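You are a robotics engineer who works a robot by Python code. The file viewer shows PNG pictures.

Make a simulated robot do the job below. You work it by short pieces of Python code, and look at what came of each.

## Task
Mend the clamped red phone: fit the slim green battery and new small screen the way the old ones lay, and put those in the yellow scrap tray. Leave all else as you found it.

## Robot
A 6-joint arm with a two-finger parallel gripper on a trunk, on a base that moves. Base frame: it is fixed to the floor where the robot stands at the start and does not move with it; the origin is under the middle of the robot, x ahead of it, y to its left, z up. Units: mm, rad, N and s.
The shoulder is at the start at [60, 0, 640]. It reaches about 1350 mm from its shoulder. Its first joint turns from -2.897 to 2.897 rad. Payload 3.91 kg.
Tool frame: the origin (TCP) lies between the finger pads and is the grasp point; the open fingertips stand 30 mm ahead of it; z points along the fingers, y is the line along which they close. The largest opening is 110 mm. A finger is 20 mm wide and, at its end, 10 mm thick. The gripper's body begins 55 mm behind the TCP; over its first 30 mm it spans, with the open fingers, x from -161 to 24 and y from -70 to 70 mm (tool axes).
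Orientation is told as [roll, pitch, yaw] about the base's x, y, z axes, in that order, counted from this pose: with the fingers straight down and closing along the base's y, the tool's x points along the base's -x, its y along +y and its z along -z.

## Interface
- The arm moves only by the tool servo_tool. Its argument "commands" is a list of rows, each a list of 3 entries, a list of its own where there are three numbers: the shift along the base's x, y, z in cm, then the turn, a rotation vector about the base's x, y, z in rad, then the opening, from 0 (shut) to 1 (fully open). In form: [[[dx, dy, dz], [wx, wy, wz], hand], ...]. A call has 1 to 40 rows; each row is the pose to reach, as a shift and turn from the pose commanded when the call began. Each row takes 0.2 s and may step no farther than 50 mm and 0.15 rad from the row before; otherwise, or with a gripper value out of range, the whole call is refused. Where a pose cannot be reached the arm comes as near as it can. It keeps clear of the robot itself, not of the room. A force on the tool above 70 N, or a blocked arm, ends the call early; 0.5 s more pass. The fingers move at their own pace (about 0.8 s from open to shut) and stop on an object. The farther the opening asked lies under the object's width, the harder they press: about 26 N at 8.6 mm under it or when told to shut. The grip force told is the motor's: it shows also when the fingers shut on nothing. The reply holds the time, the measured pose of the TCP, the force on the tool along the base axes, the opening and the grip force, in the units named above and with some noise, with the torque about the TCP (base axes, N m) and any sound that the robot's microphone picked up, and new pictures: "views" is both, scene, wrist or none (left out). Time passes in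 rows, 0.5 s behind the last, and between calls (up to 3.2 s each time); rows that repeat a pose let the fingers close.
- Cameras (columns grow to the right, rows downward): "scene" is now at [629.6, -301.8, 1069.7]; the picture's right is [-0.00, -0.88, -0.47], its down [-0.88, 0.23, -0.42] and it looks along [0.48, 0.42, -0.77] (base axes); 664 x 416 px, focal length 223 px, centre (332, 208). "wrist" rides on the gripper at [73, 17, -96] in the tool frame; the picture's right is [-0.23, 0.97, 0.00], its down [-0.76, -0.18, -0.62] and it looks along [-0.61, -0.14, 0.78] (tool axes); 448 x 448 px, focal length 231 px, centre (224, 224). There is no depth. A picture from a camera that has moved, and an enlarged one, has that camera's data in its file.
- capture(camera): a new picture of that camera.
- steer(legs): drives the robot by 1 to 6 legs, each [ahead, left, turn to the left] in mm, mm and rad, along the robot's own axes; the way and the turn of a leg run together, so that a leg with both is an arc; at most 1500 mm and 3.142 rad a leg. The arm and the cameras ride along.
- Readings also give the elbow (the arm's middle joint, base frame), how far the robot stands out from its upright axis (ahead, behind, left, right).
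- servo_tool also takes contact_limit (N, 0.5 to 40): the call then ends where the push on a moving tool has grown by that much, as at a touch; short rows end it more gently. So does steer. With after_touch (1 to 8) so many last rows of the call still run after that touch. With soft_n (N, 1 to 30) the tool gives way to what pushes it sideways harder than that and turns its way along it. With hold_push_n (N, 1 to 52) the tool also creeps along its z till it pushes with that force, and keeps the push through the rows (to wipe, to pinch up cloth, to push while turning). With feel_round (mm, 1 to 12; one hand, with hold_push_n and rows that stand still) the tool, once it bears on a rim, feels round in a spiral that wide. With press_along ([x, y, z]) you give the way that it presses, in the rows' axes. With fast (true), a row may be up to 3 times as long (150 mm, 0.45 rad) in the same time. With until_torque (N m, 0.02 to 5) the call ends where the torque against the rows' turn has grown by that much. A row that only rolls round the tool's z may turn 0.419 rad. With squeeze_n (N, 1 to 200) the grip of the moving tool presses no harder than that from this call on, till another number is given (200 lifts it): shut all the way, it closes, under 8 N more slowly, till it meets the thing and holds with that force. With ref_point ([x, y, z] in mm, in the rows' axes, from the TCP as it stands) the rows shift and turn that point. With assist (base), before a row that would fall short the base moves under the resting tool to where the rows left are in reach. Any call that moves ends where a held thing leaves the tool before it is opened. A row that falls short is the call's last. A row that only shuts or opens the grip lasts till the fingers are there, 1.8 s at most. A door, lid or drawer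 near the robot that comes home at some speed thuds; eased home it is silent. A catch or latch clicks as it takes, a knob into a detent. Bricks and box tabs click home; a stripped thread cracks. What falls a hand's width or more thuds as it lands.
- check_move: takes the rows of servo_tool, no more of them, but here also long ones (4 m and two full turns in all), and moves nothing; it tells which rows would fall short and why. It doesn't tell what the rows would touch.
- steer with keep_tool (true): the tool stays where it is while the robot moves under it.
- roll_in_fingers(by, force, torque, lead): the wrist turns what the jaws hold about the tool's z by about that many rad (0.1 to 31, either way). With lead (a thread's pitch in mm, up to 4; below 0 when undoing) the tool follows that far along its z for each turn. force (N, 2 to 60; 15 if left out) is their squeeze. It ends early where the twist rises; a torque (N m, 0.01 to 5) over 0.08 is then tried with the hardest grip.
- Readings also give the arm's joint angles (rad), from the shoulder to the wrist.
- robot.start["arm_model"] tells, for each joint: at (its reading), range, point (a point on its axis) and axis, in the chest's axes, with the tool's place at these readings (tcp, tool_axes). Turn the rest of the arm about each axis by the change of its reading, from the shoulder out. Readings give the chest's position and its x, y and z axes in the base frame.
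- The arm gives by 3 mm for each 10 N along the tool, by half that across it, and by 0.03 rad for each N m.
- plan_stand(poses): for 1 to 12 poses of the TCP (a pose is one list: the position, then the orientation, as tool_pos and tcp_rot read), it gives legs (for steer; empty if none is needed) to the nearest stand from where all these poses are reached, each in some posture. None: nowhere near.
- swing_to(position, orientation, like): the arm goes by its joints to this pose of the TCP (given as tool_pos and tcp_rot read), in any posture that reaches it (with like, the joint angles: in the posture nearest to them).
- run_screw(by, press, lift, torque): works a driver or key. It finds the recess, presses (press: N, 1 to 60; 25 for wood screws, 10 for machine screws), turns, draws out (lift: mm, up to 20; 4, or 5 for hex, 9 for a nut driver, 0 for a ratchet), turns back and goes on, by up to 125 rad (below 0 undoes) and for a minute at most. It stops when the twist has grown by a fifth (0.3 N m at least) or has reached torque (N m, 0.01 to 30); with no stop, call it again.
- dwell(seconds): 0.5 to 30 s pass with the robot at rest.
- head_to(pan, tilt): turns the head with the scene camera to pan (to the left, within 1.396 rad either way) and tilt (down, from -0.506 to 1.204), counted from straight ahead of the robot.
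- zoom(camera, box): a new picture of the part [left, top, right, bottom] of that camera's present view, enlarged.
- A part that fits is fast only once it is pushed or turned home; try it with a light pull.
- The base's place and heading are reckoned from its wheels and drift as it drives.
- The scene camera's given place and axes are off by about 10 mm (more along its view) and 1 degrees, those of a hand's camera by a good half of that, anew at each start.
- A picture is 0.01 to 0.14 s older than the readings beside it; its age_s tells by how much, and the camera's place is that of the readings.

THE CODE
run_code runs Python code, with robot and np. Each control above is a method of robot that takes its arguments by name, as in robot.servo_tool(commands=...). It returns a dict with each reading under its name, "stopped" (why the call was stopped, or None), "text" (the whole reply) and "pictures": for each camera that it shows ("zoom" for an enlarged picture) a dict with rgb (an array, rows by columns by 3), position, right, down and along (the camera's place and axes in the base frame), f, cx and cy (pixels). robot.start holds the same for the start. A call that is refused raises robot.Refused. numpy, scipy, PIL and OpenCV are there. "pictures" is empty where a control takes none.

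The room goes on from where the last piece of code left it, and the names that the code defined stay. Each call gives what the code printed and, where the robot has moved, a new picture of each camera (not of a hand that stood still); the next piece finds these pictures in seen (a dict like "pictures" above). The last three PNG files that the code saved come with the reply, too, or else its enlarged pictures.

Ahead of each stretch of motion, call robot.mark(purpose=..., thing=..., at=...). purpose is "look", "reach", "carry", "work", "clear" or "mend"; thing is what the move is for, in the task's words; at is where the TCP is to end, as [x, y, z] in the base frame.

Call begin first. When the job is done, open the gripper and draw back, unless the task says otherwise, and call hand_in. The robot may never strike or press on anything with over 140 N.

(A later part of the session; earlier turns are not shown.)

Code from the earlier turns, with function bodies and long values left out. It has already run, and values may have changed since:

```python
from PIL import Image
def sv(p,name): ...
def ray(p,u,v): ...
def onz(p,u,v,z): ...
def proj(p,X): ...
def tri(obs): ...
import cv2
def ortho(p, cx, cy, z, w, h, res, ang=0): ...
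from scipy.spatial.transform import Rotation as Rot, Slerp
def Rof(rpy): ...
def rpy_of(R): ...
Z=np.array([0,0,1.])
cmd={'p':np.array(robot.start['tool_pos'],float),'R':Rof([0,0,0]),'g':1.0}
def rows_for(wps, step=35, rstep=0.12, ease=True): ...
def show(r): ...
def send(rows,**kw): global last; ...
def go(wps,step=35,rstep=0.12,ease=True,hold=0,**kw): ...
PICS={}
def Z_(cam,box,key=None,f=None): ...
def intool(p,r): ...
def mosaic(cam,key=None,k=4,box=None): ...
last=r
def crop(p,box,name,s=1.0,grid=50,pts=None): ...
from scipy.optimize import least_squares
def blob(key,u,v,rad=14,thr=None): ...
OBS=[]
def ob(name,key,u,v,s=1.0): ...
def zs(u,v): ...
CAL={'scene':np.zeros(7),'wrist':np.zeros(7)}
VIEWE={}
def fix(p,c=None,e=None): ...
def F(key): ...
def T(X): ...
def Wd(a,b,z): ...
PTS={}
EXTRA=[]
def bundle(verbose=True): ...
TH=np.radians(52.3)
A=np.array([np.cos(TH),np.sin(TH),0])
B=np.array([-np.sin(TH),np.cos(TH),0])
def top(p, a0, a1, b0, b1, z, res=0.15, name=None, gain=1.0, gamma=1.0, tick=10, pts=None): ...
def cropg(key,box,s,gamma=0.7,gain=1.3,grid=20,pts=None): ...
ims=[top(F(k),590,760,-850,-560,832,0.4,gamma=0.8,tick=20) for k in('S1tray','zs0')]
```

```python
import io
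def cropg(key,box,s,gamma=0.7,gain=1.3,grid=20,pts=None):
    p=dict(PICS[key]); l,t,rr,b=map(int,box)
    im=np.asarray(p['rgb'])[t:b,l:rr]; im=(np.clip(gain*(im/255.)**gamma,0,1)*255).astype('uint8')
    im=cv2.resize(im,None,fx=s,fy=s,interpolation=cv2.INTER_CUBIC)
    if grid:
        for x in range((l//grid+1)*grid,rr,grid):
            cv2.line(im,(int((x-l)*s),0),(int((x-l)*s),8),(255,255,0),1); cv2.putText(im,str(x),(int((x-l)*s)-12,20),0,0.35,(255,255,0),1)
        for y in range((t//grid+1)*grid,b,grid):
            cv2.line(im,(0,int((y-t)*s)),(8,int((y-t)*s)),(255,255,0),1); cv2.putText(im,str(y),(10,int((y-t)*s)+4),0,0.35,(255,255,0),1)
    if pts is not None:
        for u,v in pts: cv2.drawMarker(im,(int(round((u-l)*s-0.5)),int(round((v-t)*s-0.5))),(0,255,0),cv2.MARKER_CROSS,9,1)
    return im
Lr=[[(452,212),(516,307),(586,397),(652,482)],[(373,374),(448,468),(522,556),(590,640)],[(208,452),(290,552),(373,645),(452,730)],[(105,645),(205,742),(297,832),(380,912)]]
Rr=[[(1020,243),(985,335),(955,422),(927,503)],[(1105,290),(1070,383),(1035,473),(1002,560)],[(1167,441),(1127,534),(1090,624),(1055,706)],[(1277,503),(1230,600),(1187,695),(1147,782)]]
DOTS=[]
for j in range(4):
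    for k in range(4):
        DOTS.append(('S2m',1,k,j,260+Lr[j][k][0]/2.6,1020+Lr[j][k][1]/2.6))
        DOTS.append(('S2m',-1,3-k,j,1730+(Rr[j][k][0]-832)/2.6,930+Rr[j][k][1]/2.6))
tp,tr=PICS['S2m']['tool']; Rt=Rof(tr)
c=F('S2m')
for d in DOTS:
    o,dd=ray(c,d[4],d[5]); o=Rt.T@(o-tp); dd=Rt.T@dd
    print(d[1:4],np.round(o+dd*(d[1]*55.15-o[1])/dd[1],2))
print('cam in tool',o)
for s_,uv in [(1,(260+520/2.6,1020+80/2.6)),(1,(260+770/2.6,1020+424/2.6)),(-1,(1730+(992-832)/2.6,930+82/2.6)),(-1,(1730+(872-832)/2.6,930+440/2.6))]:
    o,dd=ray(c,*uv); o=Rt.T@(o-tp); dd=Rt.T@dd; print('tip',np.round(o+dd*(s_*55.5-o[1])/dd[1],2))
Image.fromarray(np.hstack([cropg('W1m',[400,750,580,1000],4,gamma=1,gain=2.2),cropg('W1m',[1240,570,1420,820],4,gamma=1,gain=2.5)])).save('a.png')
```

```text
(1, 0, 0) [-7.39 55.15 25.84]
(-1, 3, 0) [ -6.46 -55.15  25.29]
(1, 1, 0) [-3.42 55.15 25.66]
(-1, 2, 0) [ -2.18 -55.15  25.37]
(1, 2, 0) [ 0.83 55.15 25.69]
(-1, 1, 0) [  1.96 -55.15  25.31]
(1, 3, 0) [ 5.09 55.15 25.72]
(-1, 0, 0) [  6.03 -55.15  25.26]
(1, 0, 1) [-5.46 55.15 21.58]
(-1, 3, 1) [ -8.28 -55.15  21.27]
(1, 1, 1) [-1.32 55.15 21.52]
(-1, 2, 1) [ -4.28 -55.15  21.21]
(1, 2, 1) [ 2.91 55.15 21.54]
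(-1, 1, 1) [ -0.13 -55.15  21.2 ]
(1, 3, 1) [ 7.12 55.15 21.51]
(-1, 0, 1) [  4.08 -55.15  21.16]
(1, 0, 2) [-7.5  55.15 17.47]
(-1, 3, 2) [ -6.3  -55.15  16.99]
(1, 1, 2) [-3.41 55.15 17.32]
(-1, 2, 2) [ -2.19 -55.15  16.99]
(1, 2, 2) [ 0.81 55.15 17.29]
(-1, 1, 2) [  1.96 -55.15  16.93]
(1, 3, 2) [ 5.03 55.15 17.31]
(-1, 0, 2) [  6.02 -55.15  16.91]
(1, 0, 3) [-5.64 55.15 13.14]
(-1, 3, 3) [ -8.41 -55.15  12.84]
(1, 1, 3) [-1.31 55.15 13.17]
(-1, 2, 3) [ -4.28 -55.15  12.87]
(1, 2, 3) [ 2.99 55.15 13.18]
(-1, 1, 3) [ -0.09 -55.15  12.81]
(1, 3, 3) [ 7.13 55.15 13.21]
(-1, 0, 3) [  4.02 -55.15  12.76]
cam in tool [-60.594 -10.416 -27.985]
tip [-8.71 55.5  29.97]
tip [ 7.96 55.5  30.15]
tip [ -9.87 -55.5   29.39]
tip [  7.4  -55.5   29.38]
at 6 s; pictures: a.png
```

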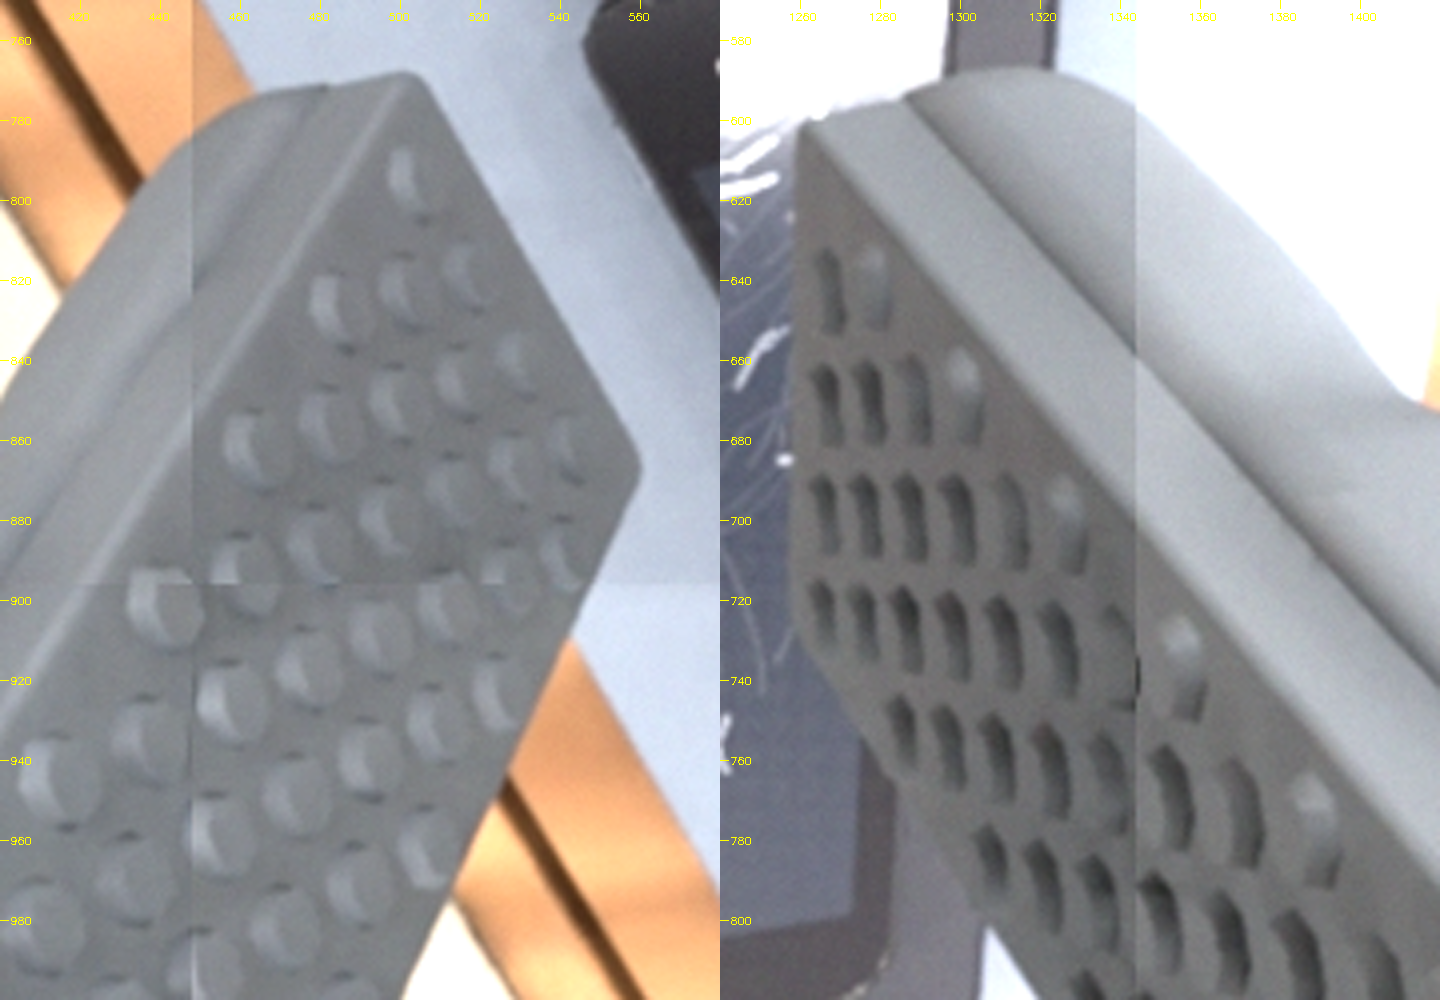

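```python
def toolhit(cams,key,u,v,y):
    tp,tr=PICS[key]['tool']; Rt=Rof(tr)
    c=fix(PICS[key],cams['_c'][PICS[key]['cam']])
    o,dd=ray(c,u,v); o=Rt.T@(o-tp); dd=Rt.T@dd
    return o+dd*(y-o[1])/dd[1]
TIPS=[('S2m',1,260+520/2.6,1020+80/2.6),('S2m',1,260+770/2.6,1020+424/2.6),('S2m',-1,1730+160/2.6,930+82/2.6),('S2m',-1,1730+40/2.6,930+440/2.6),
      ('W1m',-1,400+430/4,750+88/4),('W1m',-1,400+635/4,750+448/4),('W1m',1,1240+79/4,570+140/4),('W1m',1,1240+71/4,570+600/4)]
# points on the long edges of the pad faces (wrist picture), x = +-h
EDG=[('W1m',-1,1,400+300/4,750+250/4),('W1m',-1,-1,400+600/4,750+565/4),('W1m',1,1,1240+(900-720)/4,570+238/4),('W1m',1,-1,1240+(850-720)/4,570+712/4)]
def fing(P,c,cams):
    cc={'_c':c}; r=[]
    Q=np.array([toolhit(cc,d[0],d[4],d[5],d[1]*55.15) for d in DOTS])
    xs=Q[:,0]*np.array([d[1] for d in DOTS]); M=np.array([[1,d[2]+0.5*(d[3]%2)] for d in DOTS])
    r+=list((xs-M@np.linalg.lstsq(M,xs,rcond=None)[0])/0.15)
    M=np.array([[1,d[3]] for d in DOTS]); r+=list((Q[:,2]-M@np.linalg.lstsq(M,Q[:,2],rcond=None)[0])/0.15)
    zt=np.array([toolhit(cc,k,u,v,s*55.6)[2] for k,s,u,v in TIPS])
    r+=list((zt-zt.mean())/0.3); r.append((zt.mean()-30)/0.3)
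    return np.array(r)
EXTRA[:]=[fing]
bundle()
cc={'_c':CAL}
print([np.round(toolhit(cc,k,u,v,s*55.6),2) for k,s,u,v in TIPS])
print([np.round(toolhit(cc,k,u,v,s*55.6),2) for k,s,_,u,v in EDG])
print([np.round(toolhit(cc,d[0],d[4],d[5],d[1]*55.15),2) for d in DOTS[:8]])
```

```text
cal {'scene': array([ 2.919, -5.395, -4.721, -0.007,  0.008,  0.016,  0.   ]), 'wrist': array([ 3.884,  2.994,  6.244, -0.003,  0.006,  0.004,  0.001])} 
sd [0.287 0.239 0.339 0.002 0.002 0.002 0.002 0.518 0.716 0.733 0.003 0.003 0.003 0.003] cost 16.483678470437276
beige [ 395.6 -857.4  802.8] [0.9 0.6 0.9]
blue [ 697.4 -545.7  801.1] [0.7 2.1 2.1]
cupb [ 379.9 -726.3  801.8] [0.5 0.5 1.1]
cupt [ 379.6 -726.1  832.9] [0.4 0.4 0.8]
gold [ 552.5 -641.   807.4] [0.4 0.5 1. ]
mA [ 591.6 -566.   802.1] [0.5 0.9 1.4]
mB [ 590.4 -834.4  802.8] [3.9 2.  3. ]
mC [ 324.1 -834.   802.8] [0.7 0.7 0.8]
mD [ 324.2 -566.8  803.2] [0.6 0.8 0.9]
ndL [ 435.6 -758.9  813.3] [0.5 0.3 0.7]
ndR [ 437.3 -792.5  813.5] [0.6 0.4 0.8]
nh [ 436.5 -775.7  813.4] [0.5 0.3 0.8]
odL [ 366.7 -621.8  832.2] [0.3 0.4 0.5]
odR [ 366.6 -655.7  832.2] [0.3 0.4 0.5]
oh [ 366.6 -638.7  832.2] [0.3 0.4 0.5]
sBL [ 500.9 -604.5  815. ] [0.4 0.5 0.9]
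sBR [ 500.3 -672.7  815.8] [0.9 1.3 1.7]
sFL [ 342.8 -604.8  815.7] [0.4 0.5 0.9]
sFR [ 342.8 -672.5  815.8] [0.3 0.4 0.6]
[array([-8.15, 55.6 , 29.94]), array([ 8.49, 55.6 , 30.13]), array([ -8.9 , -55.6 ,  29.85]), array([  8.49, -55.6 ,  29.86]), array([  8.28, -55.6 ,  30.01]), array([ -9.13, -55.6 ,  29.85]), array([ 8.78, 55.6 , 29.86]), array([-9.08, 55.6 , 30.01])]
[array([  9.38, -55.6 ,  17.35]), array([-10.05, -55.6 ,  23.32]), array([ 9.59, 55.6 , 19.77]), array([-9.94, 55.6 , 23.28])]
[array([-6.9 , 55.15, 25.73]), array([ -5.58, -55.15,  25.61]), array([-2.94, 55.15, 25.55]), array([ -1.28, -55.15,  25.69]), array([ 1.29, 55.15, 25.59]), array([  2.88, -55.15,  25.64]), array([ 5.54, 55.15, 25.62]), array([  6.96, -55.15,  25.59])]
at 6 s; pictures: none, as the robot has not moved
```

```python
bias={'p':np.zeros(3),'w':np.zeros(3)}
def upd(r=None):
    r=r or last
    bias['p']=np.array(r['tool_pos'])-cmd['p']; bias['w']=Rot.from_matrix(Rof(r['tcp_rot'])@cmd['R'].T).as_rotvec()
def wp(a,b,ztip,yaw=0.0,w=110.3,tilt=None):
    # fingertip centre at bench coordinates (a,b,ztip), yaw from the bench's a axis, opening w mm
    R=Rof([0,0,TH+yaw])
    if tilt is not None: R=Rot.from_rotvec(tilt[0]*A+tilt[1]*B).as_matrix()@R
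    p=Wd(a,b,ztip)-30*R[:,2]
    return (p-bias['p'],Rot.from_rotvec(-bias['w']).as_matrix()@R,float(np.clip(w/110.3,0,1)))
def where(r=None):
    r=r or last; R=Rof(r['tcp_rot']); tip=T(np.array(r['tool_pos'])+30*R[:,2])
    yaw=np.arctan2(-R[1,0],-R[0,0])-TH
    w=Rot.from_matrix(R@Rof([0,0,TH+yaw]).T).as_rotvec()
    print('tip abz',np.round(tip,2),'yaw',round(yaw,4),'tilt a,b',np.round(T(w)[:2],4),'F abz',np.round(T(np.array(r['ft_force'])),1),'M',np.round(T(np.array(r['torque'])),2),'w',r['width'],'grip',r['grasp_force'])
    return tip
upd(); print(bias)
robot.mark(purpose='reach',thing='old screen',at=list(Wd(421.6,-638.7,860.3)))
r=go([wp(417,-645,865,0,75),wp(421.6,-638.7,842,0,66)],step=25,views='both'); where(); upd(); print(bias)
mosaic('scene','S3');mosaic('wrist','W3',box=[0,0,448,330])
crop(PICS['S3'],[0,0,2656,1664],'a.png',0.55,200);crop(PICS['W3'],[200,0,1600,1200],'b.png',0.8,100)
```

```text
{'p': array([-0.6,  1.5,  0.2]), 'w': array([-0.   ,  0.005, -0.002])}
{'time': 7.8, 'tool_pos': [763.7, -56.2, 873.3], 'tcp_rot': [0.002, -0.002, 0.918], 'ft_force': [-0.2, 0.8, -0.1], 'torque': [0.01, 0.01, 0.01], 'width': 66.0, 'grasp_force': 0.0, 'stopped': None}
   ["joints allow a turn about the tool's z of: [4.014, -1.92]"]
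tip abz [ 422.62 -638.56  843.3 ] yaw 0.0052 tilt a,b [ 0.002 -0.002] F abz [ 0.5  0.6 -0.1] M [ 0.01 -0.    0.01] w 66.0 grip 0.0
{'p': array([-0.074,  2.302,  1.5  ]), 'w': array([0.003, 0.005, 0.003])}
at 8 s; pictures: scene, wrist, a.png, b.png
```

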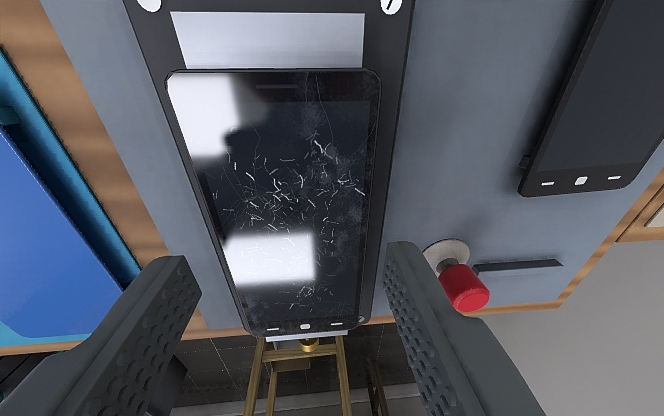

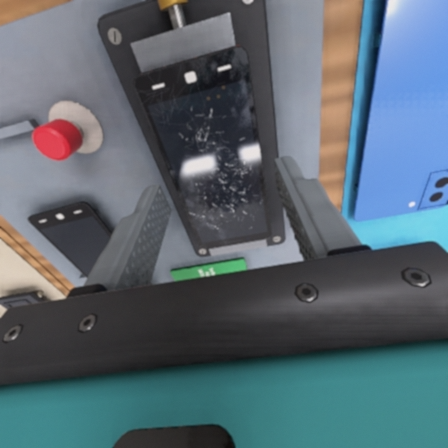

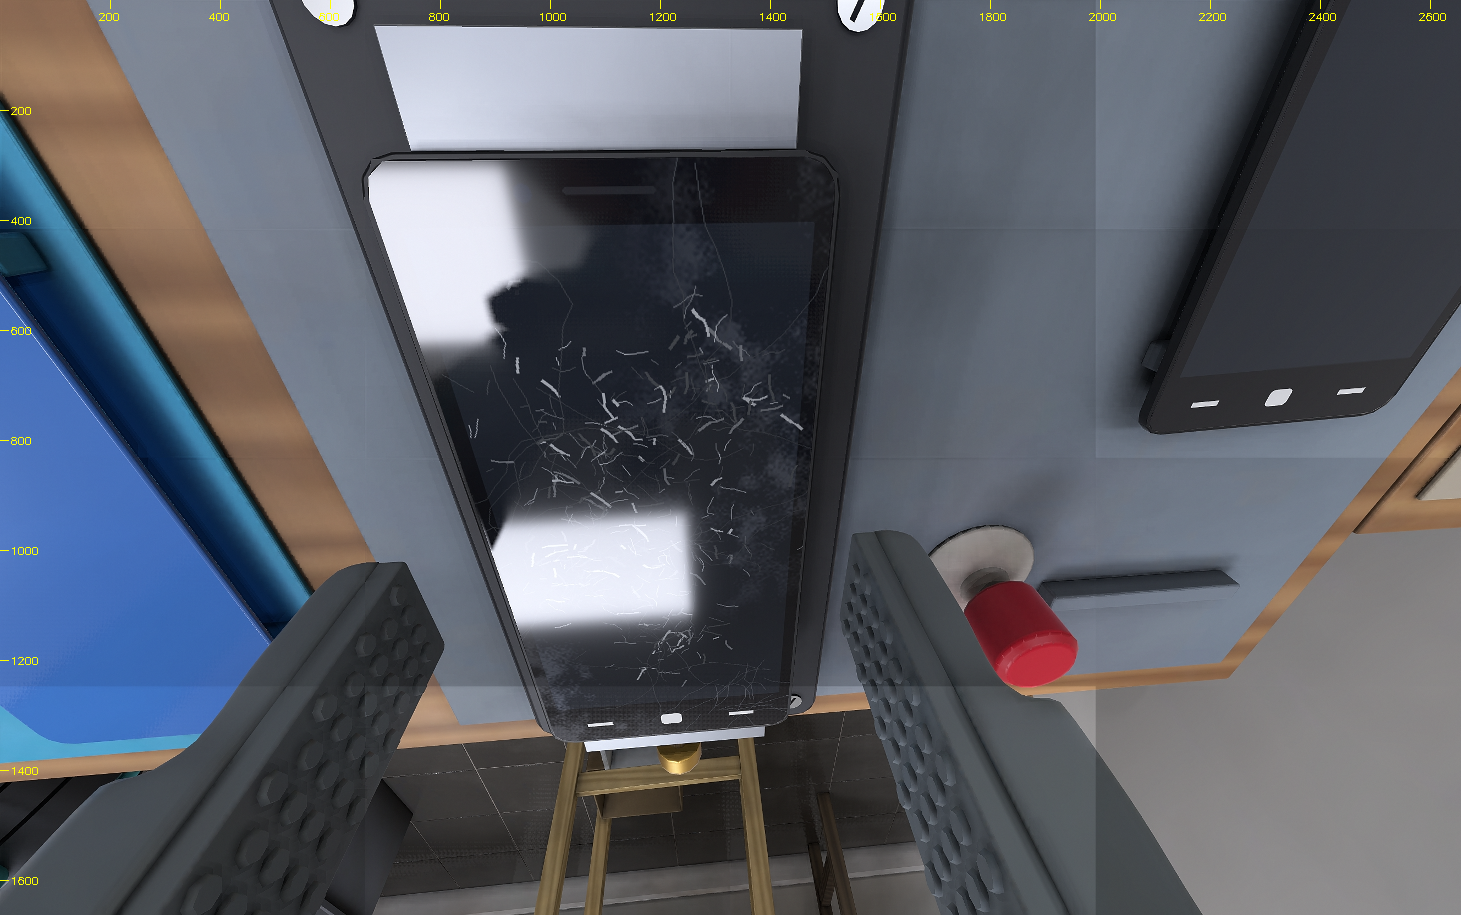

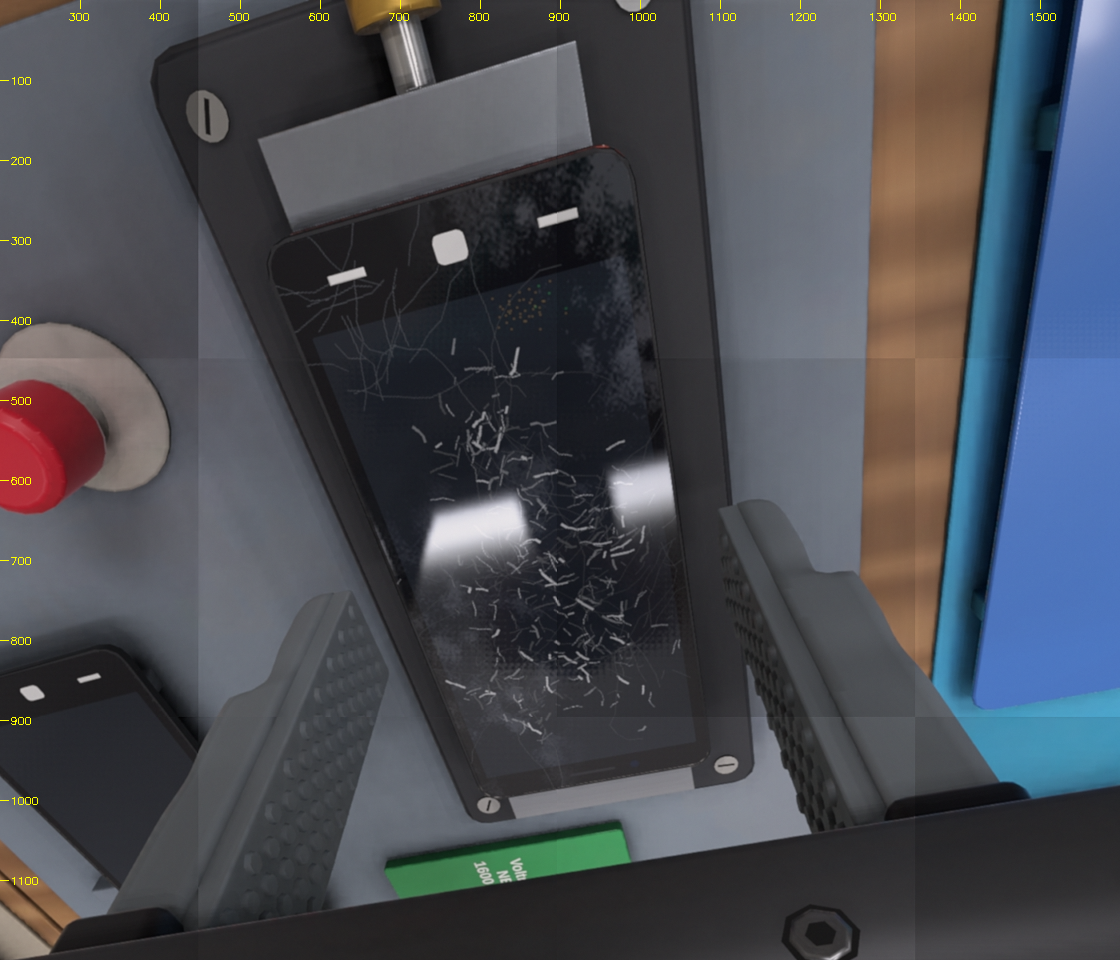

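```python
def gray_top(key,a0,a1,b0,b1,z,res):
    im=top(F(key),a0,a1,b0,b1,z,res,tick=0).astype('float32').mean(2)
    return im
def automatch(ref,keys,cands,z,prefix,half=3.0,search=2.0,res=0.08,thr=0.7,sig=1.0):
    cnt=0
    for i,(a,b) in enumerate(cands):
        nm='%s%d'%(prefix,i)
        def patch(k,h):
            g=gray_top(k,a-h,a+h+1e-6,b-h,b+h+1e-6,z,res)
            if g.min()<1 or g.mean()>170: return None
            return cv2.GaussianBlur(g,(0,0),2.0)-cv2.GaussianBlur(g,(0,0),10)
        t=patch(ref,half)
        if t is None or t.std()<2: continue
        got=[]
        for k in keys:
            s=patch(k,half+search)
            if s is None: continue
            m=cv2.matchTemplate(s,t,cv2.TM_CCOEFF_NORMED); _,mx,_,(x,y)=cv2.minMaxLoc(m)
            if mx<thr or x in(0,m.shape[1]-1) or y in(0,m.shape[0]-1): continue
            dx=0.5*(m[y,x-1]-m[y,x+1])/(m[y,x-1]-2*mx+m[y,x+1]); dy=0.5*(m[y-1,x]-m[y+1,x])/(m[y-1,x]-2*mx+m[y+1,x])
            db=search-(x+dx)*res; da=search-(y+dy)*res
            got.append((k,proj(F(k),Wd(a+da,b+db,z))))
        if got:
            ob(nm,ref,*proj(F(ref),Wd(a,b,z)),sig); cnt+=1
            for k,uv in got: ob(nm,k,*uv,sig)
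    return cnt
cands=[(a,b) for a in (385,397,409,421,433,445,457) for b in(-622,-636,-650,-660)]
print(automatch('W3',['S3','S2m','W1m'],cands,832.2,'c'))
for k in('S3','W3'):
    for n in('oh','odL','odR','nh','ndL','ndR'):
        uv=proj(F(k),PTS[n])
        if k=='W3' and n=='ndR': continue
        b=blob(k,*uv,36); print(k,n,np.round(np.array(b)-uv,1)); ob(n,k,*b,1.0)
ob('sFR','W3',200+207.5/0.8,116/0.8,1.5);ob('sBR','W3',200+488.5/0.8,805.5/0.8,1.5);ob('sBL','W3',200+726/0.8,765/0.8,1.5)
bundle()
print(VIEWE)
```

```text
20
S3 oh [-1.5 -3.2]
S3 odL [-1.  -3.3]
S3 odR [-2.2 -3.3]
S3 nh [-6.9 -2.5]
S3 ndL [-6.  -2.3]
S3 ndR [-7.6 -2.7]
W3 oh [16.6 14.6]
W3 odL [13.6 16.8]
W3 odR [16.2 15.3]
W3 nh [13.7  6. ]
W3 ndL [13.8  6.3]
cal {'scene': array([ 2.852, -5.377, -4.697, -0.008,  0.008,  0.016, -0.001]), 'wrist': array([ 3.688,  2.224,  5.371, -0.003,  0.006,  0.005,  0.002])} 
sd [0.185 0.232 0.338 0.002 0.001 0.002 0.002 0.357 0.553 0.647 0.003 0.002 0.002 0.003] cost 31.864696947641402
beige [ 395.5 -857.7  802.3] [0.6 0.5 0.7]
blue [ 697.4 -545.6  801. ] [0.7 2.  1.8]
c0 [ 383.  -623.1  831.9] [0.3 0.3 0.4]
c1 [ 382.9 -637.2  831.9] [0.3 0.3 0.4]
c12 [ 419.2 -623.2  831.7] [0.3 0.4 0.9]
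c13 [ 419.2 -637.2  831.7] [0.3 0.4 0.9]
c16 [ 431.2 -623.2  831.7] [0.3 0.5 1. ]
c17 [ 431.1 -637.2  831.9] [0.2 0.3 0.4]
c18 [ 431.  -651.3  832. ] [0.2 0.2 0.4]
c19 [ 431.  -661.3  832. ] [0.2 0.2 0.4]
c2 [ 382.9 -651.2  831.9] [0.3 0.3 0.4]
c20 [ 443.1 -623.2  832. ] [0.3 0.3 0.4]
c21 [ 443.  -637.3  832. ] [0.2 0.2 0.4]
c22 [ 443.  -651.3  832. ] [0.2 0.2 0.4]
c23 [ 443.  -661.3  832. ] [0.2 0.2 0.4]
c24 [ 455.1 -623.3  832.1] [0.3 0.2 0.5]
c25 [ 455.1 -637.3  832. ] [0.2 0.2 0.5]
c26 [ 455.  -651.3  832.1] [0.2 0.2 0.5]
c27 [ 455.2 -661.4  831.8] [0.5 0.4 0.9]
c3 [ 382.9 -661.3  831.9] [0.2 0.3 0.4]
c5 [ 395.  -637.2  831.9] [0.3 0.3 0.4]
c6 [ 394.9 -651.3  831.9] [0.2 0.3 0.4]
cupb [ 379.8 -726.2  801.3] [0.4 0.4 1. ]
cupt [ 379.4 -725.9  832.5] [0.4 0.4 0.7]
gold [ 552.2 -641.   807.6] [0.3 0.5 0.9]
mA [ 591.3 -566.   802.4] [0.4 0.8 1.1]
mB [ 591.4 -835.1  801.9] [3.8 2.  2.9]
mC [ 323.7 -834.1  802.3] [0.6 0.5 0.7]
mD [ 324.1 -566.3  802.9] [0.5 0.7 0.8]
ndL [ 435.6 -758.9  812.8] [0.3 0.3 0.5]
ndR [ 437.3 -792.6  812.9] [0.4 0.3 0.5]
nh [ 436.5 -775.8  812.8] [0.4 0.3 0.5]
odL [ 366.5 -621.4  831.9] [0.3 0.3 0.4]
odR [ 366.5 -655.4  831.9] [0.2 0.3 0.4]
oh [ 366.5 -638.3  831.9] [0.3 0.3 0.4]
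sBL [ 500.7 -604.5  815.3] [0.3 0.4 0.7]
sBR [ 500.4 -672.6  815.5] [0.7 0.7 1. ]
sFL [ 342.6 -604.5  815.6] [0.3 0.5 0.8]
sFR [ 342.5 -672.2  815.4] [0.3 0.3 0.5]
{'S1bat': array([ 0.012, -0.03 ,  0.018, -0.   , -0.   ,  0.   ]), 'S1tray': array([-0.002,  0.002,  0.002,  0.   ,  0.   ,  0.   ]), 'S2m': array([-0.149,  0.139, -0.16 ,  0.001,  0.   , -0.   ]), 'W1m': array([ 0.067,  0.548,  0.079,  0.001, -0.   ,  0.   ]), 'zs0': array([-0.1  , -0.13 , -0.051, -0.   ,  0.   , -0.   ]), 'S2e1': array([-0.017, -0.001, -0.013, -0.   , -0.   , -0.   ]), 'S2e2': array([-0.017, -0.001, -0.013, -0.   , -0.   , -0.   ]), 'W1e1': array([0.005, 0.03 , 0.001, 0.   , 0.   , 0.   ]), 'S3': array([ 0.014,  0.174,  0.117, -0.   ,  0.   , -0.   ]), 'W3': array([ 0.159, -1.415, -0.007, -0.001, -0.   , -0.001])}
at 8 s; pictures: none, as the robot has not moved
```

```python
for k in('W1m','W3','S2m','S3'):
    p=PICS[k]; tp,tr=p['tool']; R=Rof(tr); print(k,p['position'],R.T@(p['position']-tp),R.T@p['along'],R.T@p['right'],p.get('age_s'))
for c in('wrist','scene'):
    print(seen[c]['position'],seen[c]['along'])
    for i in range(3):
        r=robot.capture(camera=c); p=r['pictures'][c]; print(c,p['position'],p['along'],p['right'],[k for k in r if k!='pictures'],r.get('tool_pos'))
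print(r['text'])
print(last['text'])
```

```text
W1m [ 738.9 -168.7 1040.3] [ 73.633  15.225 -94.819] [-0.609 -0.142  0.781] [-0.228  0.974 -0.001] 0.028
W3 [ 705.8 -102.4  968.6] [ 71.679  18.124 -95.407] [-0.606 -0.146  0.782] [-0.231  0.973  0.003] 0.04
S2m [831.9 -80.4 971.5] [-52.844  -7.442 -26.489] [ 0.513 -0.058  0.856] [-0.    -0.998 -0.068] 0.023
S3 [800.8 -18.6 899.8] [-52.457  -6.58  -26.408] [ 0.516 -0.059  0.855] [ 0.002 -0.998 -0.07 ] 0.036
[ 705.8 -102.4  968.6] [ 0.484  0.394 -0.781]
wrist [ 705.8 -102.4  968.6] [ 0.484  0.394 -0.781] [-0.633  0.774 -0.001] ['stopped', 'text', 'taken'] None
wrist [ 705.8 -102.4  968.6] [ 0.484  0.394 -0.781] [-0.633  0.774 -0.001] ['stopped', 'text', 'taken'] None
wrist [ 705.8 -102.4  968.6] [ 0.484  0.394 -0.781] [-0.633  0.774 -0.001] ['stopped', 'text', 'taken'] None
[800.8 -18.6 899.8] [-0.267 -0.443 -0.856]
scene [800.8 -18.6 899.8] [-0.267 -0.443 -0.856] [ 0.791 -0.608  0.068] ['stopped', 'text', 'taken'] None
scene [800.8 -18.6 899.8] [-0.267 -0.443 -0.856] [ 0.791 -0.608  0.068] ['stopped', 'text', 'taken'] None
scene [800.8 -18.6 899.8] [-0.267 -0.443 -0.856] [ 0.791 -0.608  0.068] ['stopped', 'text', 'taken'] None
taken
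time: 7.8
tool_pos: [763.7, -56.2, 873.3]
tcp_rot: [0.002, -0.002, 0.918]
ft_force: [-0.2, 0.8, -0.1]
torque: [0.01, 0.01, 0.01]
width: 66.0
grasp_force: 0.0
joint angles: [0.08, 0.208, 0.0, 1.686, 0.0, 1.244, -0.995]
elbow: [226.5, -12.0, 1212.3]
joints allow a turn about the tool's z of: [4.014, -1.92]
robot x, y, heading: [3.1, 2.3, -0.003]
stands out: [858.0, 305.0, 305.0, 305.0]
chest position: [62.0, 0.5, 639.3]
chest axes: [[1.0, 0.0, -0.004], [0.0, 1.0, 0.0002], [0.004, -0.0002, 1.0]]
head pan, tilt: [-0.068, 0.539]
at 8 s; pictures: none, as the robot has not moved
```

```python
STOP={0:(np.array(robot.start['tool_pos']),np.array(robot.start['tcp_rot'])),1:PICS['S2m']['tool'],3:PICS['S3']['tool']}
for k,p in PICS.items():
    p['stop']=0 if k in('S0','W0','zs0') else 3 if k in('S3','W3') else 1
    p['mount']='W' if k.startswith('W') else 'H1' if (k in('S0','zs0') or k.startswith('S1')) else 'H2'
def mount_of(key):
    q=fix(PICS[key]); tp,tr=STOP[PICS[key]['stop']]; R=Rof(tr)
    return np.concatenate([R.T@(q['position']-tp),Rot.from_matrix(R.T@np.stack([q['right'],q['down'],q['along']],1)).as_rotvec(),[0]])
MNT={'W':mount_of('W1m'),'H1':mount_of('S1bat'),'H2':mount_of('S2m')}
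MNT0={k:v.copy() for k,v in MNT.items()}
SE={}
def toolpose(s,e=None):
    e=SE.get(s,np.zeros(6)) if e is None else e
    tp,tr=STOP[s]; return tp+e[:3],Rot.from_rotvec(e[3:]).as_matrix()@Rof(tr)
def camof(key,m=None,e=None,intool=False):
    p=PICS[key]; m=MNT[p['mount']] if m is None else m
    tp,R=(np.zeros(3),np.eye(3)) if intool else toolpose(p['stop'],e)
    M=R@Rot.from_rotvec(m[3:6]).as_matrix()
    return dict(rgb=p['rgb'],position=tp+R@m[:3],right=M[:,0],down=M[:,1],along=M[:,2],f=p['f']*(1+m[6]),cx=p['cx'],cy=p['cy'])
F=camof
def hit_y(c,u,v,y):
    o,d=ray(c,u,v); return o+d*(y-o[1])/d[1]
def fing2(m):
    c={'S2m':camof('S2m',m['H2'],intool=True),'W1m':camof('W1m',m['W'],intool=True)}; r=[]
    Q=np.array([hit_y(c[d[0]],d[4],d[5],d[1]*55.15) for d in DOTS])
    xs=Q[:,0]*np.array([d[1] for d in DOTS]); M=np.array([[1,d[2]+0.5*(d[3]%2)] for d in DOTS])
    r+=list((xs-M@np.linalg.lstsq(M,xs,rcond=None)[0])/0.15)
    M=np.array([[1,d[3]] for d in DOTS]); r+=list((Q[:,2]-M@np.linalg.lstsq(M,Q[:,2],rcond=None)[0])/0.15)
    zt=np.array([hit_y(c[k],u,v,s*55.6)[2] for k,s,u,v in TIPS]); r+=list((zt-30)/0.25)
    xe=np.array([hit_y(c[k],u,v,s*55.6)[0] for k,s,_,u,v in EDG]); r+=[(xe[0]+xe[1])/0.5,(xe[2]+xe[3])/0.5]
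    return np.array(r)
def bundle(show_=()):
    names=sorted({o[0] for o in OBS}); keys=sorted({o[1] for o in OBS}); stops=sorted({PICS[k]['stop'] for k in keys}); ms=['H1','H2','W']
    ni={n:i for i,n in enumerate(names)}
    grp={k:(np.array([ni[o[0]] for o in OBS if o[1]==k]),np.array([o[2:4] for o in OBS if o[1]==k]),np.array([o[4] for o in OBS if o[1]==k])) for k in keys}
    x0=[MNT[k] for k in ms]+[SE.get(s,np.zeros(6)) for s in stops]
    for n in names: x0.append(PTS[n] if n in PTS else tri([(F(o[1]),o[2],o[3]) for o in OBS if o[0]==n])[0])
    x0=np.concatenate(x0); o=21+6*len(stops)
    def unpack(x): return {k:x[7*i:7*i+7] for i,k in enumerate(ms)},{s:x[21+6*i:27+6*i] for i,s in enumerate(stops)},x[o:].reshape(-1,3)
    def res(x):
        m,e,P=unpack(x); r=[]
        for k in keys:
            i,uv,s=grp[k]; r.append(((proj(camof(k,m[PICS[k]['mount']],e[PICS[k]['stop']]),P[i])-uv)/s[:,None]).ravel())
        for k in ms: r.append((m[k]-MNT0[k])/[3,3,3,.006,.006,.006,.003])
        for s in stops: r.append(e[s]/[.7,.7,.5,.0025,.0025,.0025])
        r.append(fing2(m))
        for f in EXTRA: r.append(np.atleast_1d(f({n:P[ni[n]] for n in names})))
        return np.concatenate(r)
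    s=least_squares(res,x0,loss='soft_l1',f_scale=2,x_scale='jac',max_nfev=30)
    m,e,P=unpack(s.x); MNT.update(m);SE.update(e);PTS.update({n:P[ni[n]] for n in names})
    sd=np.sqrt(np.diag(np.linalg.pinv(s.jac.T@s.jac)))
    print('cost',s.cost,'n',len(s.fun)); 
    for k in ms: print(k,np.round(m[k],4),np.round(sd[7*ms.index(k):7*ms.index(k)+7],3))
    for st in stops: print('stop',st,np.round(T(e[st][:3]),2),np.round(T(e[st][3:])*1000,1))
    for k in keys:
        i,uv,sg=grp[k]; rr=(proj(F(k),P[i])-uv)/sg[:,None]
        for j in np.where(np.abs(rr).max(1)>3)[0]: print('  big',k,names[i[j]],np.round(rr[j],1))
    for n in show_: print(n,np.round(T(PTS[n]),2))
EXTRA[:]=[]
def truetip(s):
    p,R=toolpose(s); tip=T(p+30*R[:,2]); yaw=np.arctan2(-R[1,0],-R[0,0])-TH
    w=Rot.from_matrix(R@Rof([0,0,TH+yaw]).T).as_rotvec()
    print('TRUE tip',np.round(tip,2),'yaw',round(yaw,4),'tilt',np.round(T(w)[:2],4)); return tip,yaw,T(w)[:2]
bundle(['oh','odL','odR','c0','c3','c16','c17','c18','c19','c24','c26','nh','ndL','ndR','sFL','sFR','sBL','sBR','gold','cupt','mA','mB','mC','mD']); truetip(3)
```

```text
cost 20.23294248309052 n 349
H1 [-160.346   31.28   -63.418   -0.002   -0.735   -1.369    0.001] [1.098 0.776 1.092 0.004 0.004 0.003 0.003]
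H2 [-59.869 -10.315 -27.964  -0.364   0.485  -1.495   0.001] [0.132 0.2   0.256 0.002 0.002 0.002 0.002]
W [ 66.871  17.778 -91.504  -0.489  -0.603   1.727  -0.001] [0.349 0.29  0.328 0.002 0.002 0.002 0.002]
stop 0 [ 0.3  -0.14 -0.06] [ 0.3 -0.1 -0.3]
stop 1 [ 0.   -0.28 -0.2 ] [ 0.1 -1.1  1.5]
stop 3 [-0.31  0.44  0.27] [-1.3  1.5 -1.9]
oh [ 366.55 -638.97  831.57]
odL [ 366.62 -622.09  831.67]
odR [ 366.56 -656.02  831.61]
c0 [ 383.01 -623.78  831.64]
c3 [ 382.98 -661.89  831.59]
c16 [ 431.22 -623.8   831.54]
c17 [ 431.08 -637.82  831.76]
c18 [ 431.03 -651.87  831.81]
c19 [ 431.01 -661.88  831.8 ]
c24 [ 455.08 -623.81  831.93]
c26 [ 455.06 -651.88  831.87]
nh [ 436.63 -776.38  812.4 ]
ndL [ 435.79 -759.45  812.4 ]
ndR [ 437.47 -793.25  812.43]
sFL [ 342.81 -604.96  814.89]
sFR [ 342.68 -672.8   814.99]
sBL [ 500.82 -604.96  815.09]
sBR [ 500.37 -673.11  815.48]
gold [ 552.48 -641.41  807.29]
cupt [ 379.56 -726.51  832.08]
mA [ 591.42 -566.39  802.28]
mB [ 591.46 -835.62  801.77]
mC [ 323.89 -834.91  801.59]
mD [ 324.05 -566.8   802.4 ]
TRUE tip [ 422.26 -638.16  843.57] yaw 0.0033 tilt [ 0.001 -0.001]
at 8 s; pictures: none, as the robot has not moved
```

```python
def rel(da=0,db=0,dz=0,dyaw=0,w=None,tilt=(0,0)):
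    # a step from the commanded pose, about the fingertip centre
    R=Rot.from_rotvec(dyaw*Z+tilt[0]*A+tilt[1]*B).as_matrix()@cmd['R']
    tip=cmd['p']+30*cmd['R'][:,2]+Wd(da,db,dz)
    return (tip-30*R[:,2],R,cmd['g'] if w is None else float(np.clip(w/110.3,0,1)))
NS=[3]
def snap(cams=('scene','wrist'),k=4):
    NS[0]+=1; s=NS[0]; STOP[s]=(np.array(last['tool_pos']),np.array(last['tcp_rot']))
    for c in cams:
        key=('S%d' if c=='scene' else 'W%d')%s
        mosaic(c,key,k=k,box=None if c=='scene' else [0,0,448,330]); PICS[key].update(stop=s,mount='H2' if c=='scene' else 'W')
    print('stop',s); return s
robot.mark(purpose='reach',thing='old screen',at=list(Wd(421.6,-639,860)))
r=go([rel(-0.6,-0.8,-13.5,-0.003,62.5)],step=5,ease=False,views='both'); where()
s=snap()
def obs_marks(s,names,rad=36,cams='SW'):
    for c in cams:
        k='%s%d'%(c,s)
        if k not in PICS: continue
        H,W=PICS[k]['rgb'].shape[:2]
        for n in names:
            uv=proj(F(k),PTS[n])
            if not(rad<uv[0]<W-rad and rad<uv[1]<H-rad): continue
            b=blob(k,*uv,rad); print(k,n,np.round(np.array(b)-uv,1)); ob(n,k,*b,1.0)
obs_marks(s,['oh','odL','odR'],40)
cands=[(a,b) for a in (388,400,412,424,436,448,460) for b in(-624,-638,-652)]
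print(automatch('W4',['S4','S3','W3'],cands,831.75,'d'))
bundle(['oh','c17','c18']); truetip(s)
Image.fromarray(np.hstack([cropg('S4',[600,850,1000,1300],1.7,grid=50),cropg('S4',[1350,850,1750,1300],1.7,grid=50)])).save('a.png')
```

```text
{'time': 8.8, 'tool_pos': [763.3, -59.5, 859.4], 'tcp_rot': [0.0, 0.002, 0.914], 'ft_force': [0.2, -0.1, -0.3], 'torque': [-0.02, 0.02, -0.03], 'width': 63.3, 'grasp_force': 0.1, 'stopped': None}
   ["joints allow a turn about the tool's z of: [4.014, -1.92]"]
tip abz [ 419.64 -640.33  829.4 ] yaw 0.0012 tilt a,b [-0.     0.002] F abz [ 0.  -0.2 -0.3] M [ 0.    0.03 -0.03] w 63.3 grip 0.1
stop 4
S4 oh [ 3.1 -3.1]
S4 odL [ 4.7 -4. ]
S4 odR [ 0.7 -2.8]
W4 oh [ -3.7 -11. ]
W4 odL [ -3.4 -11.4]
W4 odR [ -2.5 -11.7]
19
cost 24.850021587392952 n 493
H1 [-160.082   31.427  -63.429   -0.002   -0.735   -1.369    0.001] [1.075 0.771 1.085 0.004 0.004 0.003 0.003]
H2 [-59.899 -10.271 -27.939  -0.364   0.486  -1.495   0.001] [0.127 0.186 0.245 0.002 0.002 0.002 0.002]
W [ 66.825  17.779 -91.599  -0.488  -0.603   1.726  -0.001] [0.336 0.282 0.315 0.002 0.002 0.002 0.002]
stop 0 [ 0.23 -0.15 -0.07] [ 0.2  0.2 -0.6]
stop 1 [-0.26 -0.34 -0.43] [-0.  -0.3  0.7]
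stop 3 [-0.63  0.32 -0.06] [-1.6  2.2 -2.7]
stop 4 [0.67 0.24 0.62] [ 0.2 -1.   1.9]
oh [ 366.2  -639.06  831.31]
c17 [ 430.73 -637.95  831.42]
c18 [ 430.67 -652.    831.48]
TRUE tip [ 420.34 -640.08  830.02] yaw 0.0031 tilt [0.    0.001]
at 9 s; pictures: scene, wrist, a.png
```

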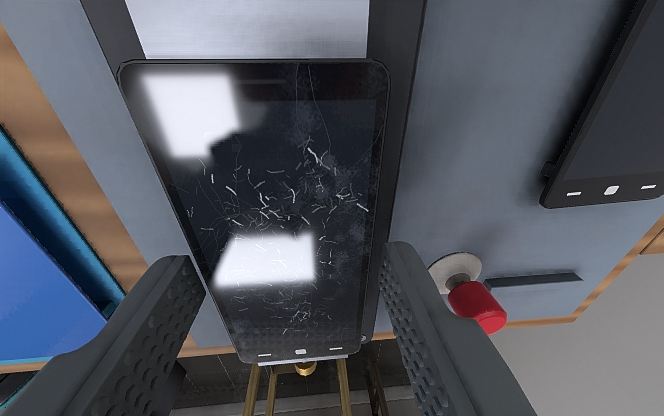

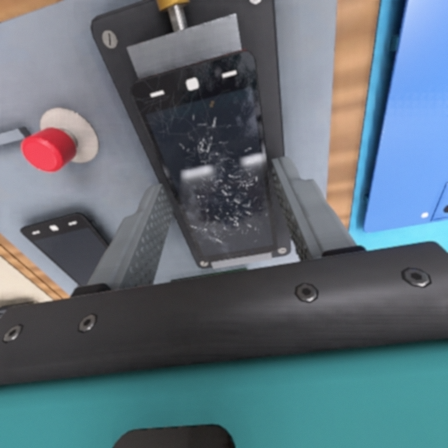

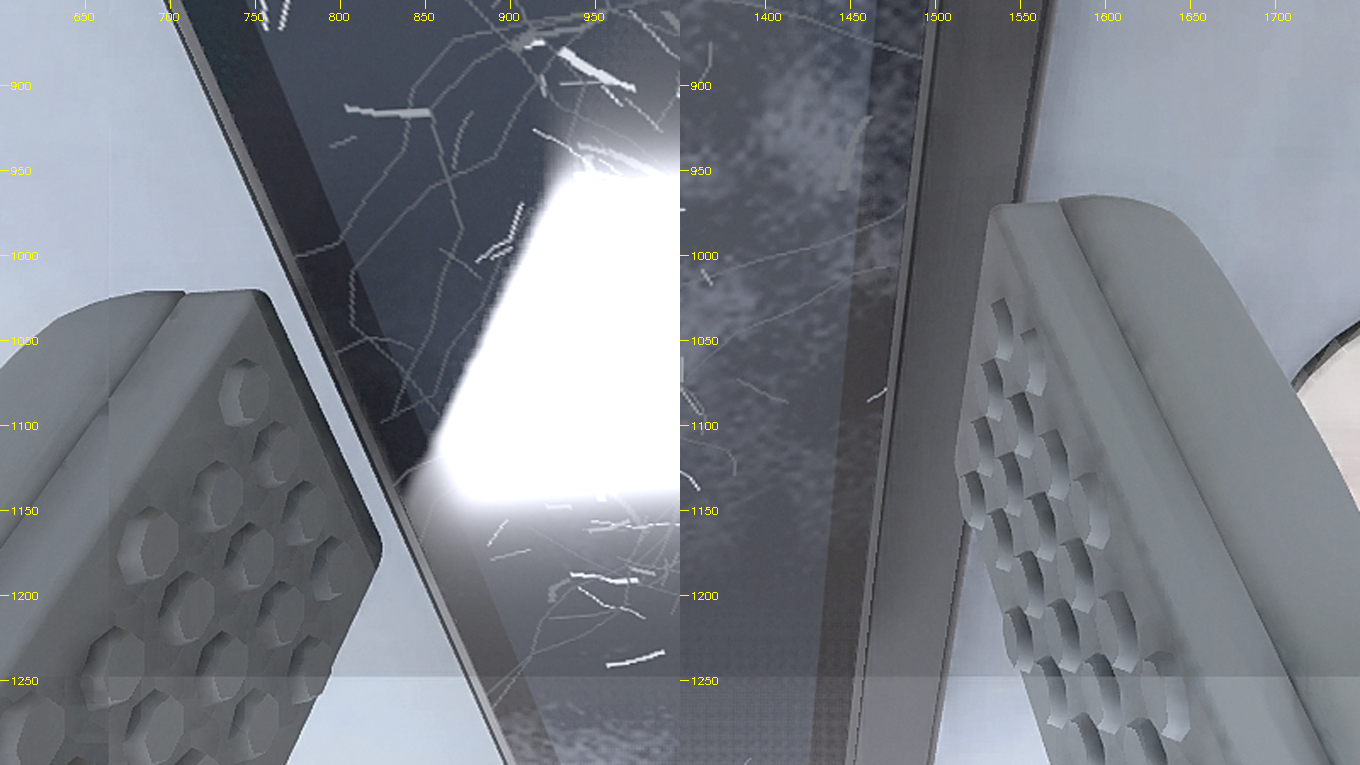

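```python
robot.mark(purpose='reach',thing='old screen',at=list(Wd(421,-639,859.6)))
rows=rows_for([rel(0.5,1.0,-0.4,0)],ease=False)
sh=[rows[-1][0],rows[-1][1],0.0]
r=send(rows+[rows[-1],sh,sh,sh],squeeze_n=18,views='both'); where()
s=snap()
obs_marks(s,['oh','odL','odR'],40)
print(automatch('W%d'%s,['S%d'%s,'S4','W4'],cands,831.45,'e'))
bundle(['oh','c17','c18']); truetip(s)
Image.fromarray(np.hstack([cropg('S%d'%s,[600,850,1000,1300],1.7,grid=50),cropg('S%d'%s,[1350,850,1750,1300],1.7,grid=50)])).save('a.png')
```

```text
{'time': 10.1, 'tool_pos': [762.5, -55.7, 858.9], 'tcp_rot': [-0.001, 0.003, 0.916], 'ft_force': [0.0, -1.6, 1.4], 'torque': [-0.02, -0.01, 0.05], 'width': 57.6, 'grasp_force': 16.7, 'stopped': None}
   ['mean force: [-0.32, -1.17, 0.48]', "joints allow a turn about the tool's z of: [4.014, -1.92]"]
tip abz [ 422.13 -637.4   828.9 ] yaw 0.0032 tilt a,b [-0.001  0.003] F abz [-1.3 -1.   1.4] M [-0.02  0.01  0.05] w 57.6 grip 16.7
stop 5
S5 oh [-0.4 21. ]
S5 odL [-0.9 20.9]
S5 odR [-14.7 -11.8]
W5 oh [18.8 10.5]
W5 odL [15.3 12. ]
W5 odR [18.2 10.8]
20
cost 200.1193601716337 n 649
H1 [-160.286   31.437  -63.377   -0.002   -0.734   -1.369    0.001] [1.07  0.773 1.085 0.004 0.004 0.003 0.003]
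H2 [-59.877 -10.284 -27.93   -0.364   0.486  -1.495   0.001] [0.125 0.183 0.232 0.002 0.002 0.002 0.002]
W [ 66.946  17.748 -91.586  -0.489  -0.603   1.726  -0.001] [0.333 0.279 0.308 0.002 0.002 0.002 0.002]
stop 0 [ 0.3  -0.1  -0.07] [ 0.4  0.2 -0.4]
stop 1 [ 0.02 -0.14 -0.63] [0.8 0.3 1.4]
stop 3 [-0.33  0.66 -0.27] [-1.5  3.5 -2.1]
stop 4 [0.96 0.6  0.39] [-0.  -0.   2.1]
stop 5 [-1.36 -1.25  0.58] [-1.4 -3.2 -1.4]
  big S5 oh [-13.1 -30.4]
  big S5 odL [-12.9 -29.7]
oh [ 366.39 -638.76  831.22]
c17 [ 430.97 -637.6   831.18]
c18 [ 430.92 -651.66  831.24]
TRUE tip [ 420.86 -638.69  829.48] yaw 0.0018 tilt [-0.003 -0.   ]
at 10 s; pictures: scene, wrist, a.png
```

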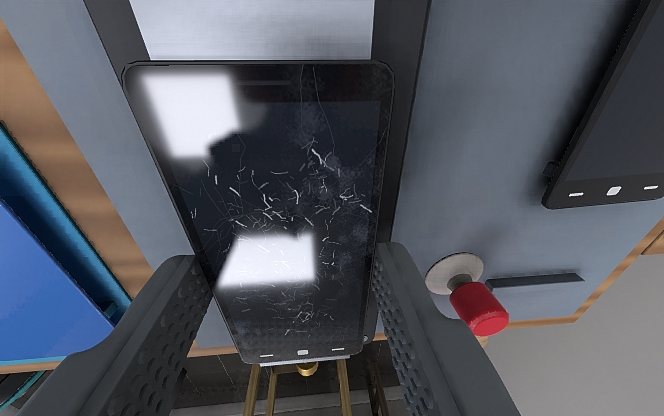

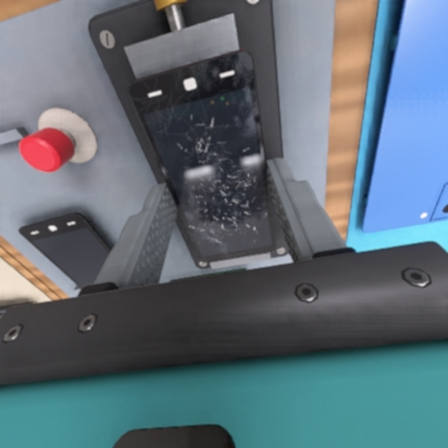

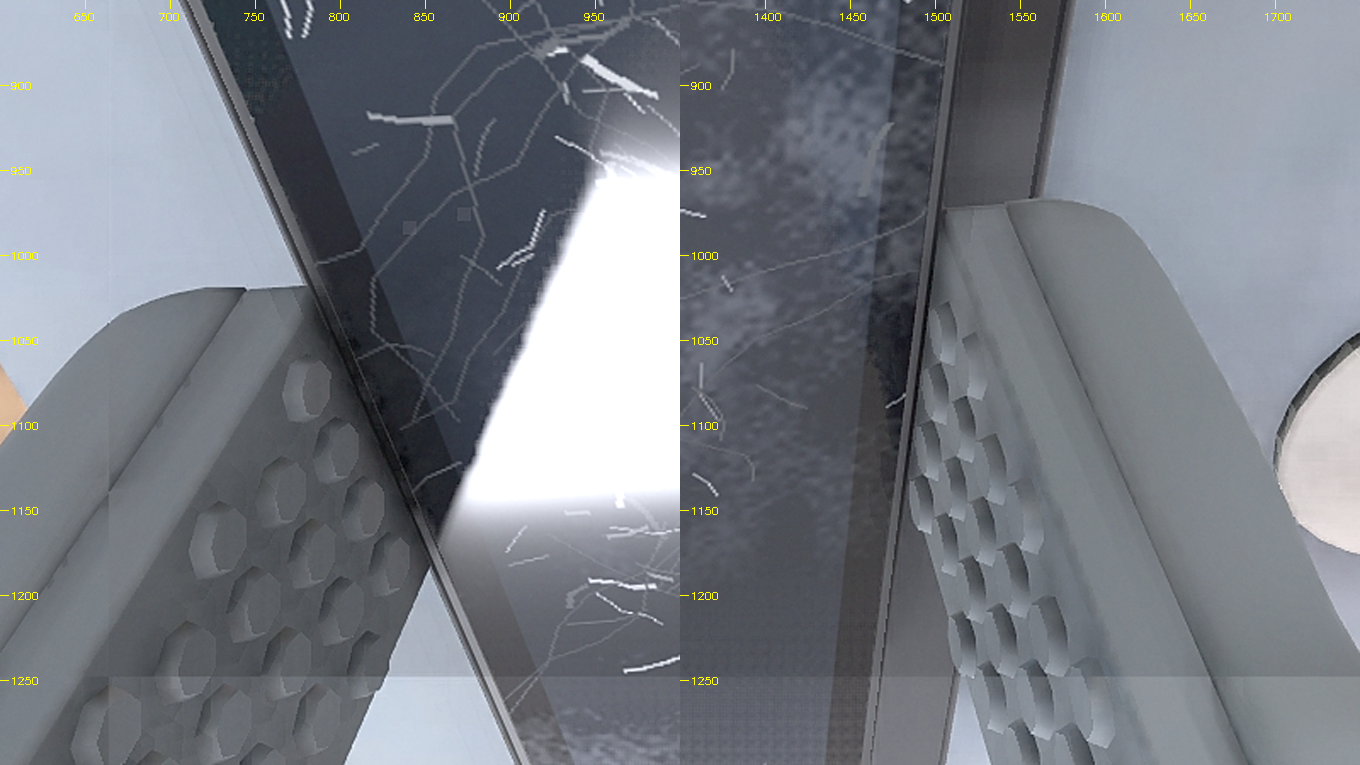

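```python
OBS[:]=[o for o in OBS if not(o[1]=='S5' and o[0] in('oh','odL'))]
robot.mark(purpose='work',thing='old screen',at=list(Wd(421,-639,874)))
r=go([rel(0,0,14,0)],step=1.4,ease=False,contact_limit=28,squeeze_n=26,views='both'); where(); print(r['text'])
```

```text
{'time': 12.6, 'tool_pos': [762.4, -56.3, 873.6], 'tcp_rot': [-0.001, 0.003, 0.916], 'ft_force': [-0.6, -0.9, -0.5], 'torque': [0.02, 0.02, 0.06], 'width': 57.3, 'grasp_force': 25.6, 'stopped': None}
   ["joints allow a turn about the tool's z of: [4.014, -1.92]", 'heard: pop']
tip abz [ 421.59 -637.69  843.6 ] yaw 0.0032 tilt a,b [-0.001  0.003] F abz [-1.1 -0.1 -0.5] M [ 0.03 -0.    0.06] w 57.3 grip 25.6
time: 12.6
tool_pos: [762.4, -56.3, 873.6]
tcp_rot: [-0.001, 0.003, 0.916]
ft_force: [-0.6, -0.9, -0.5]
torque: [0.02, 0.02, 0.06]
width: 57.3
grasp_force: 25.6
joint angles: [0.08, 0.208, 0.0, 1.684, 0.0, 1.246, -0.995]
elbow: [225.9, -12.7, 1209.4]
joints allow a turn about the tool's z of: [4.014, -1.92]
robot x, y, heading: [3.1, 2.3, -0.003]
stands out: [858.0, 305.0, 305.0, 305.0]
chest position: [62.0, 0.5, 639.3]
chest axes: [[1.0, 0.0, -0.004], [0.0, 1.0, 0.0002], [0.004, -0.0002, 1.0]]
head pan, tilt: [-0.068, 0.539]
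heard: pop
at 13 s; pictures: scene, wrist
```

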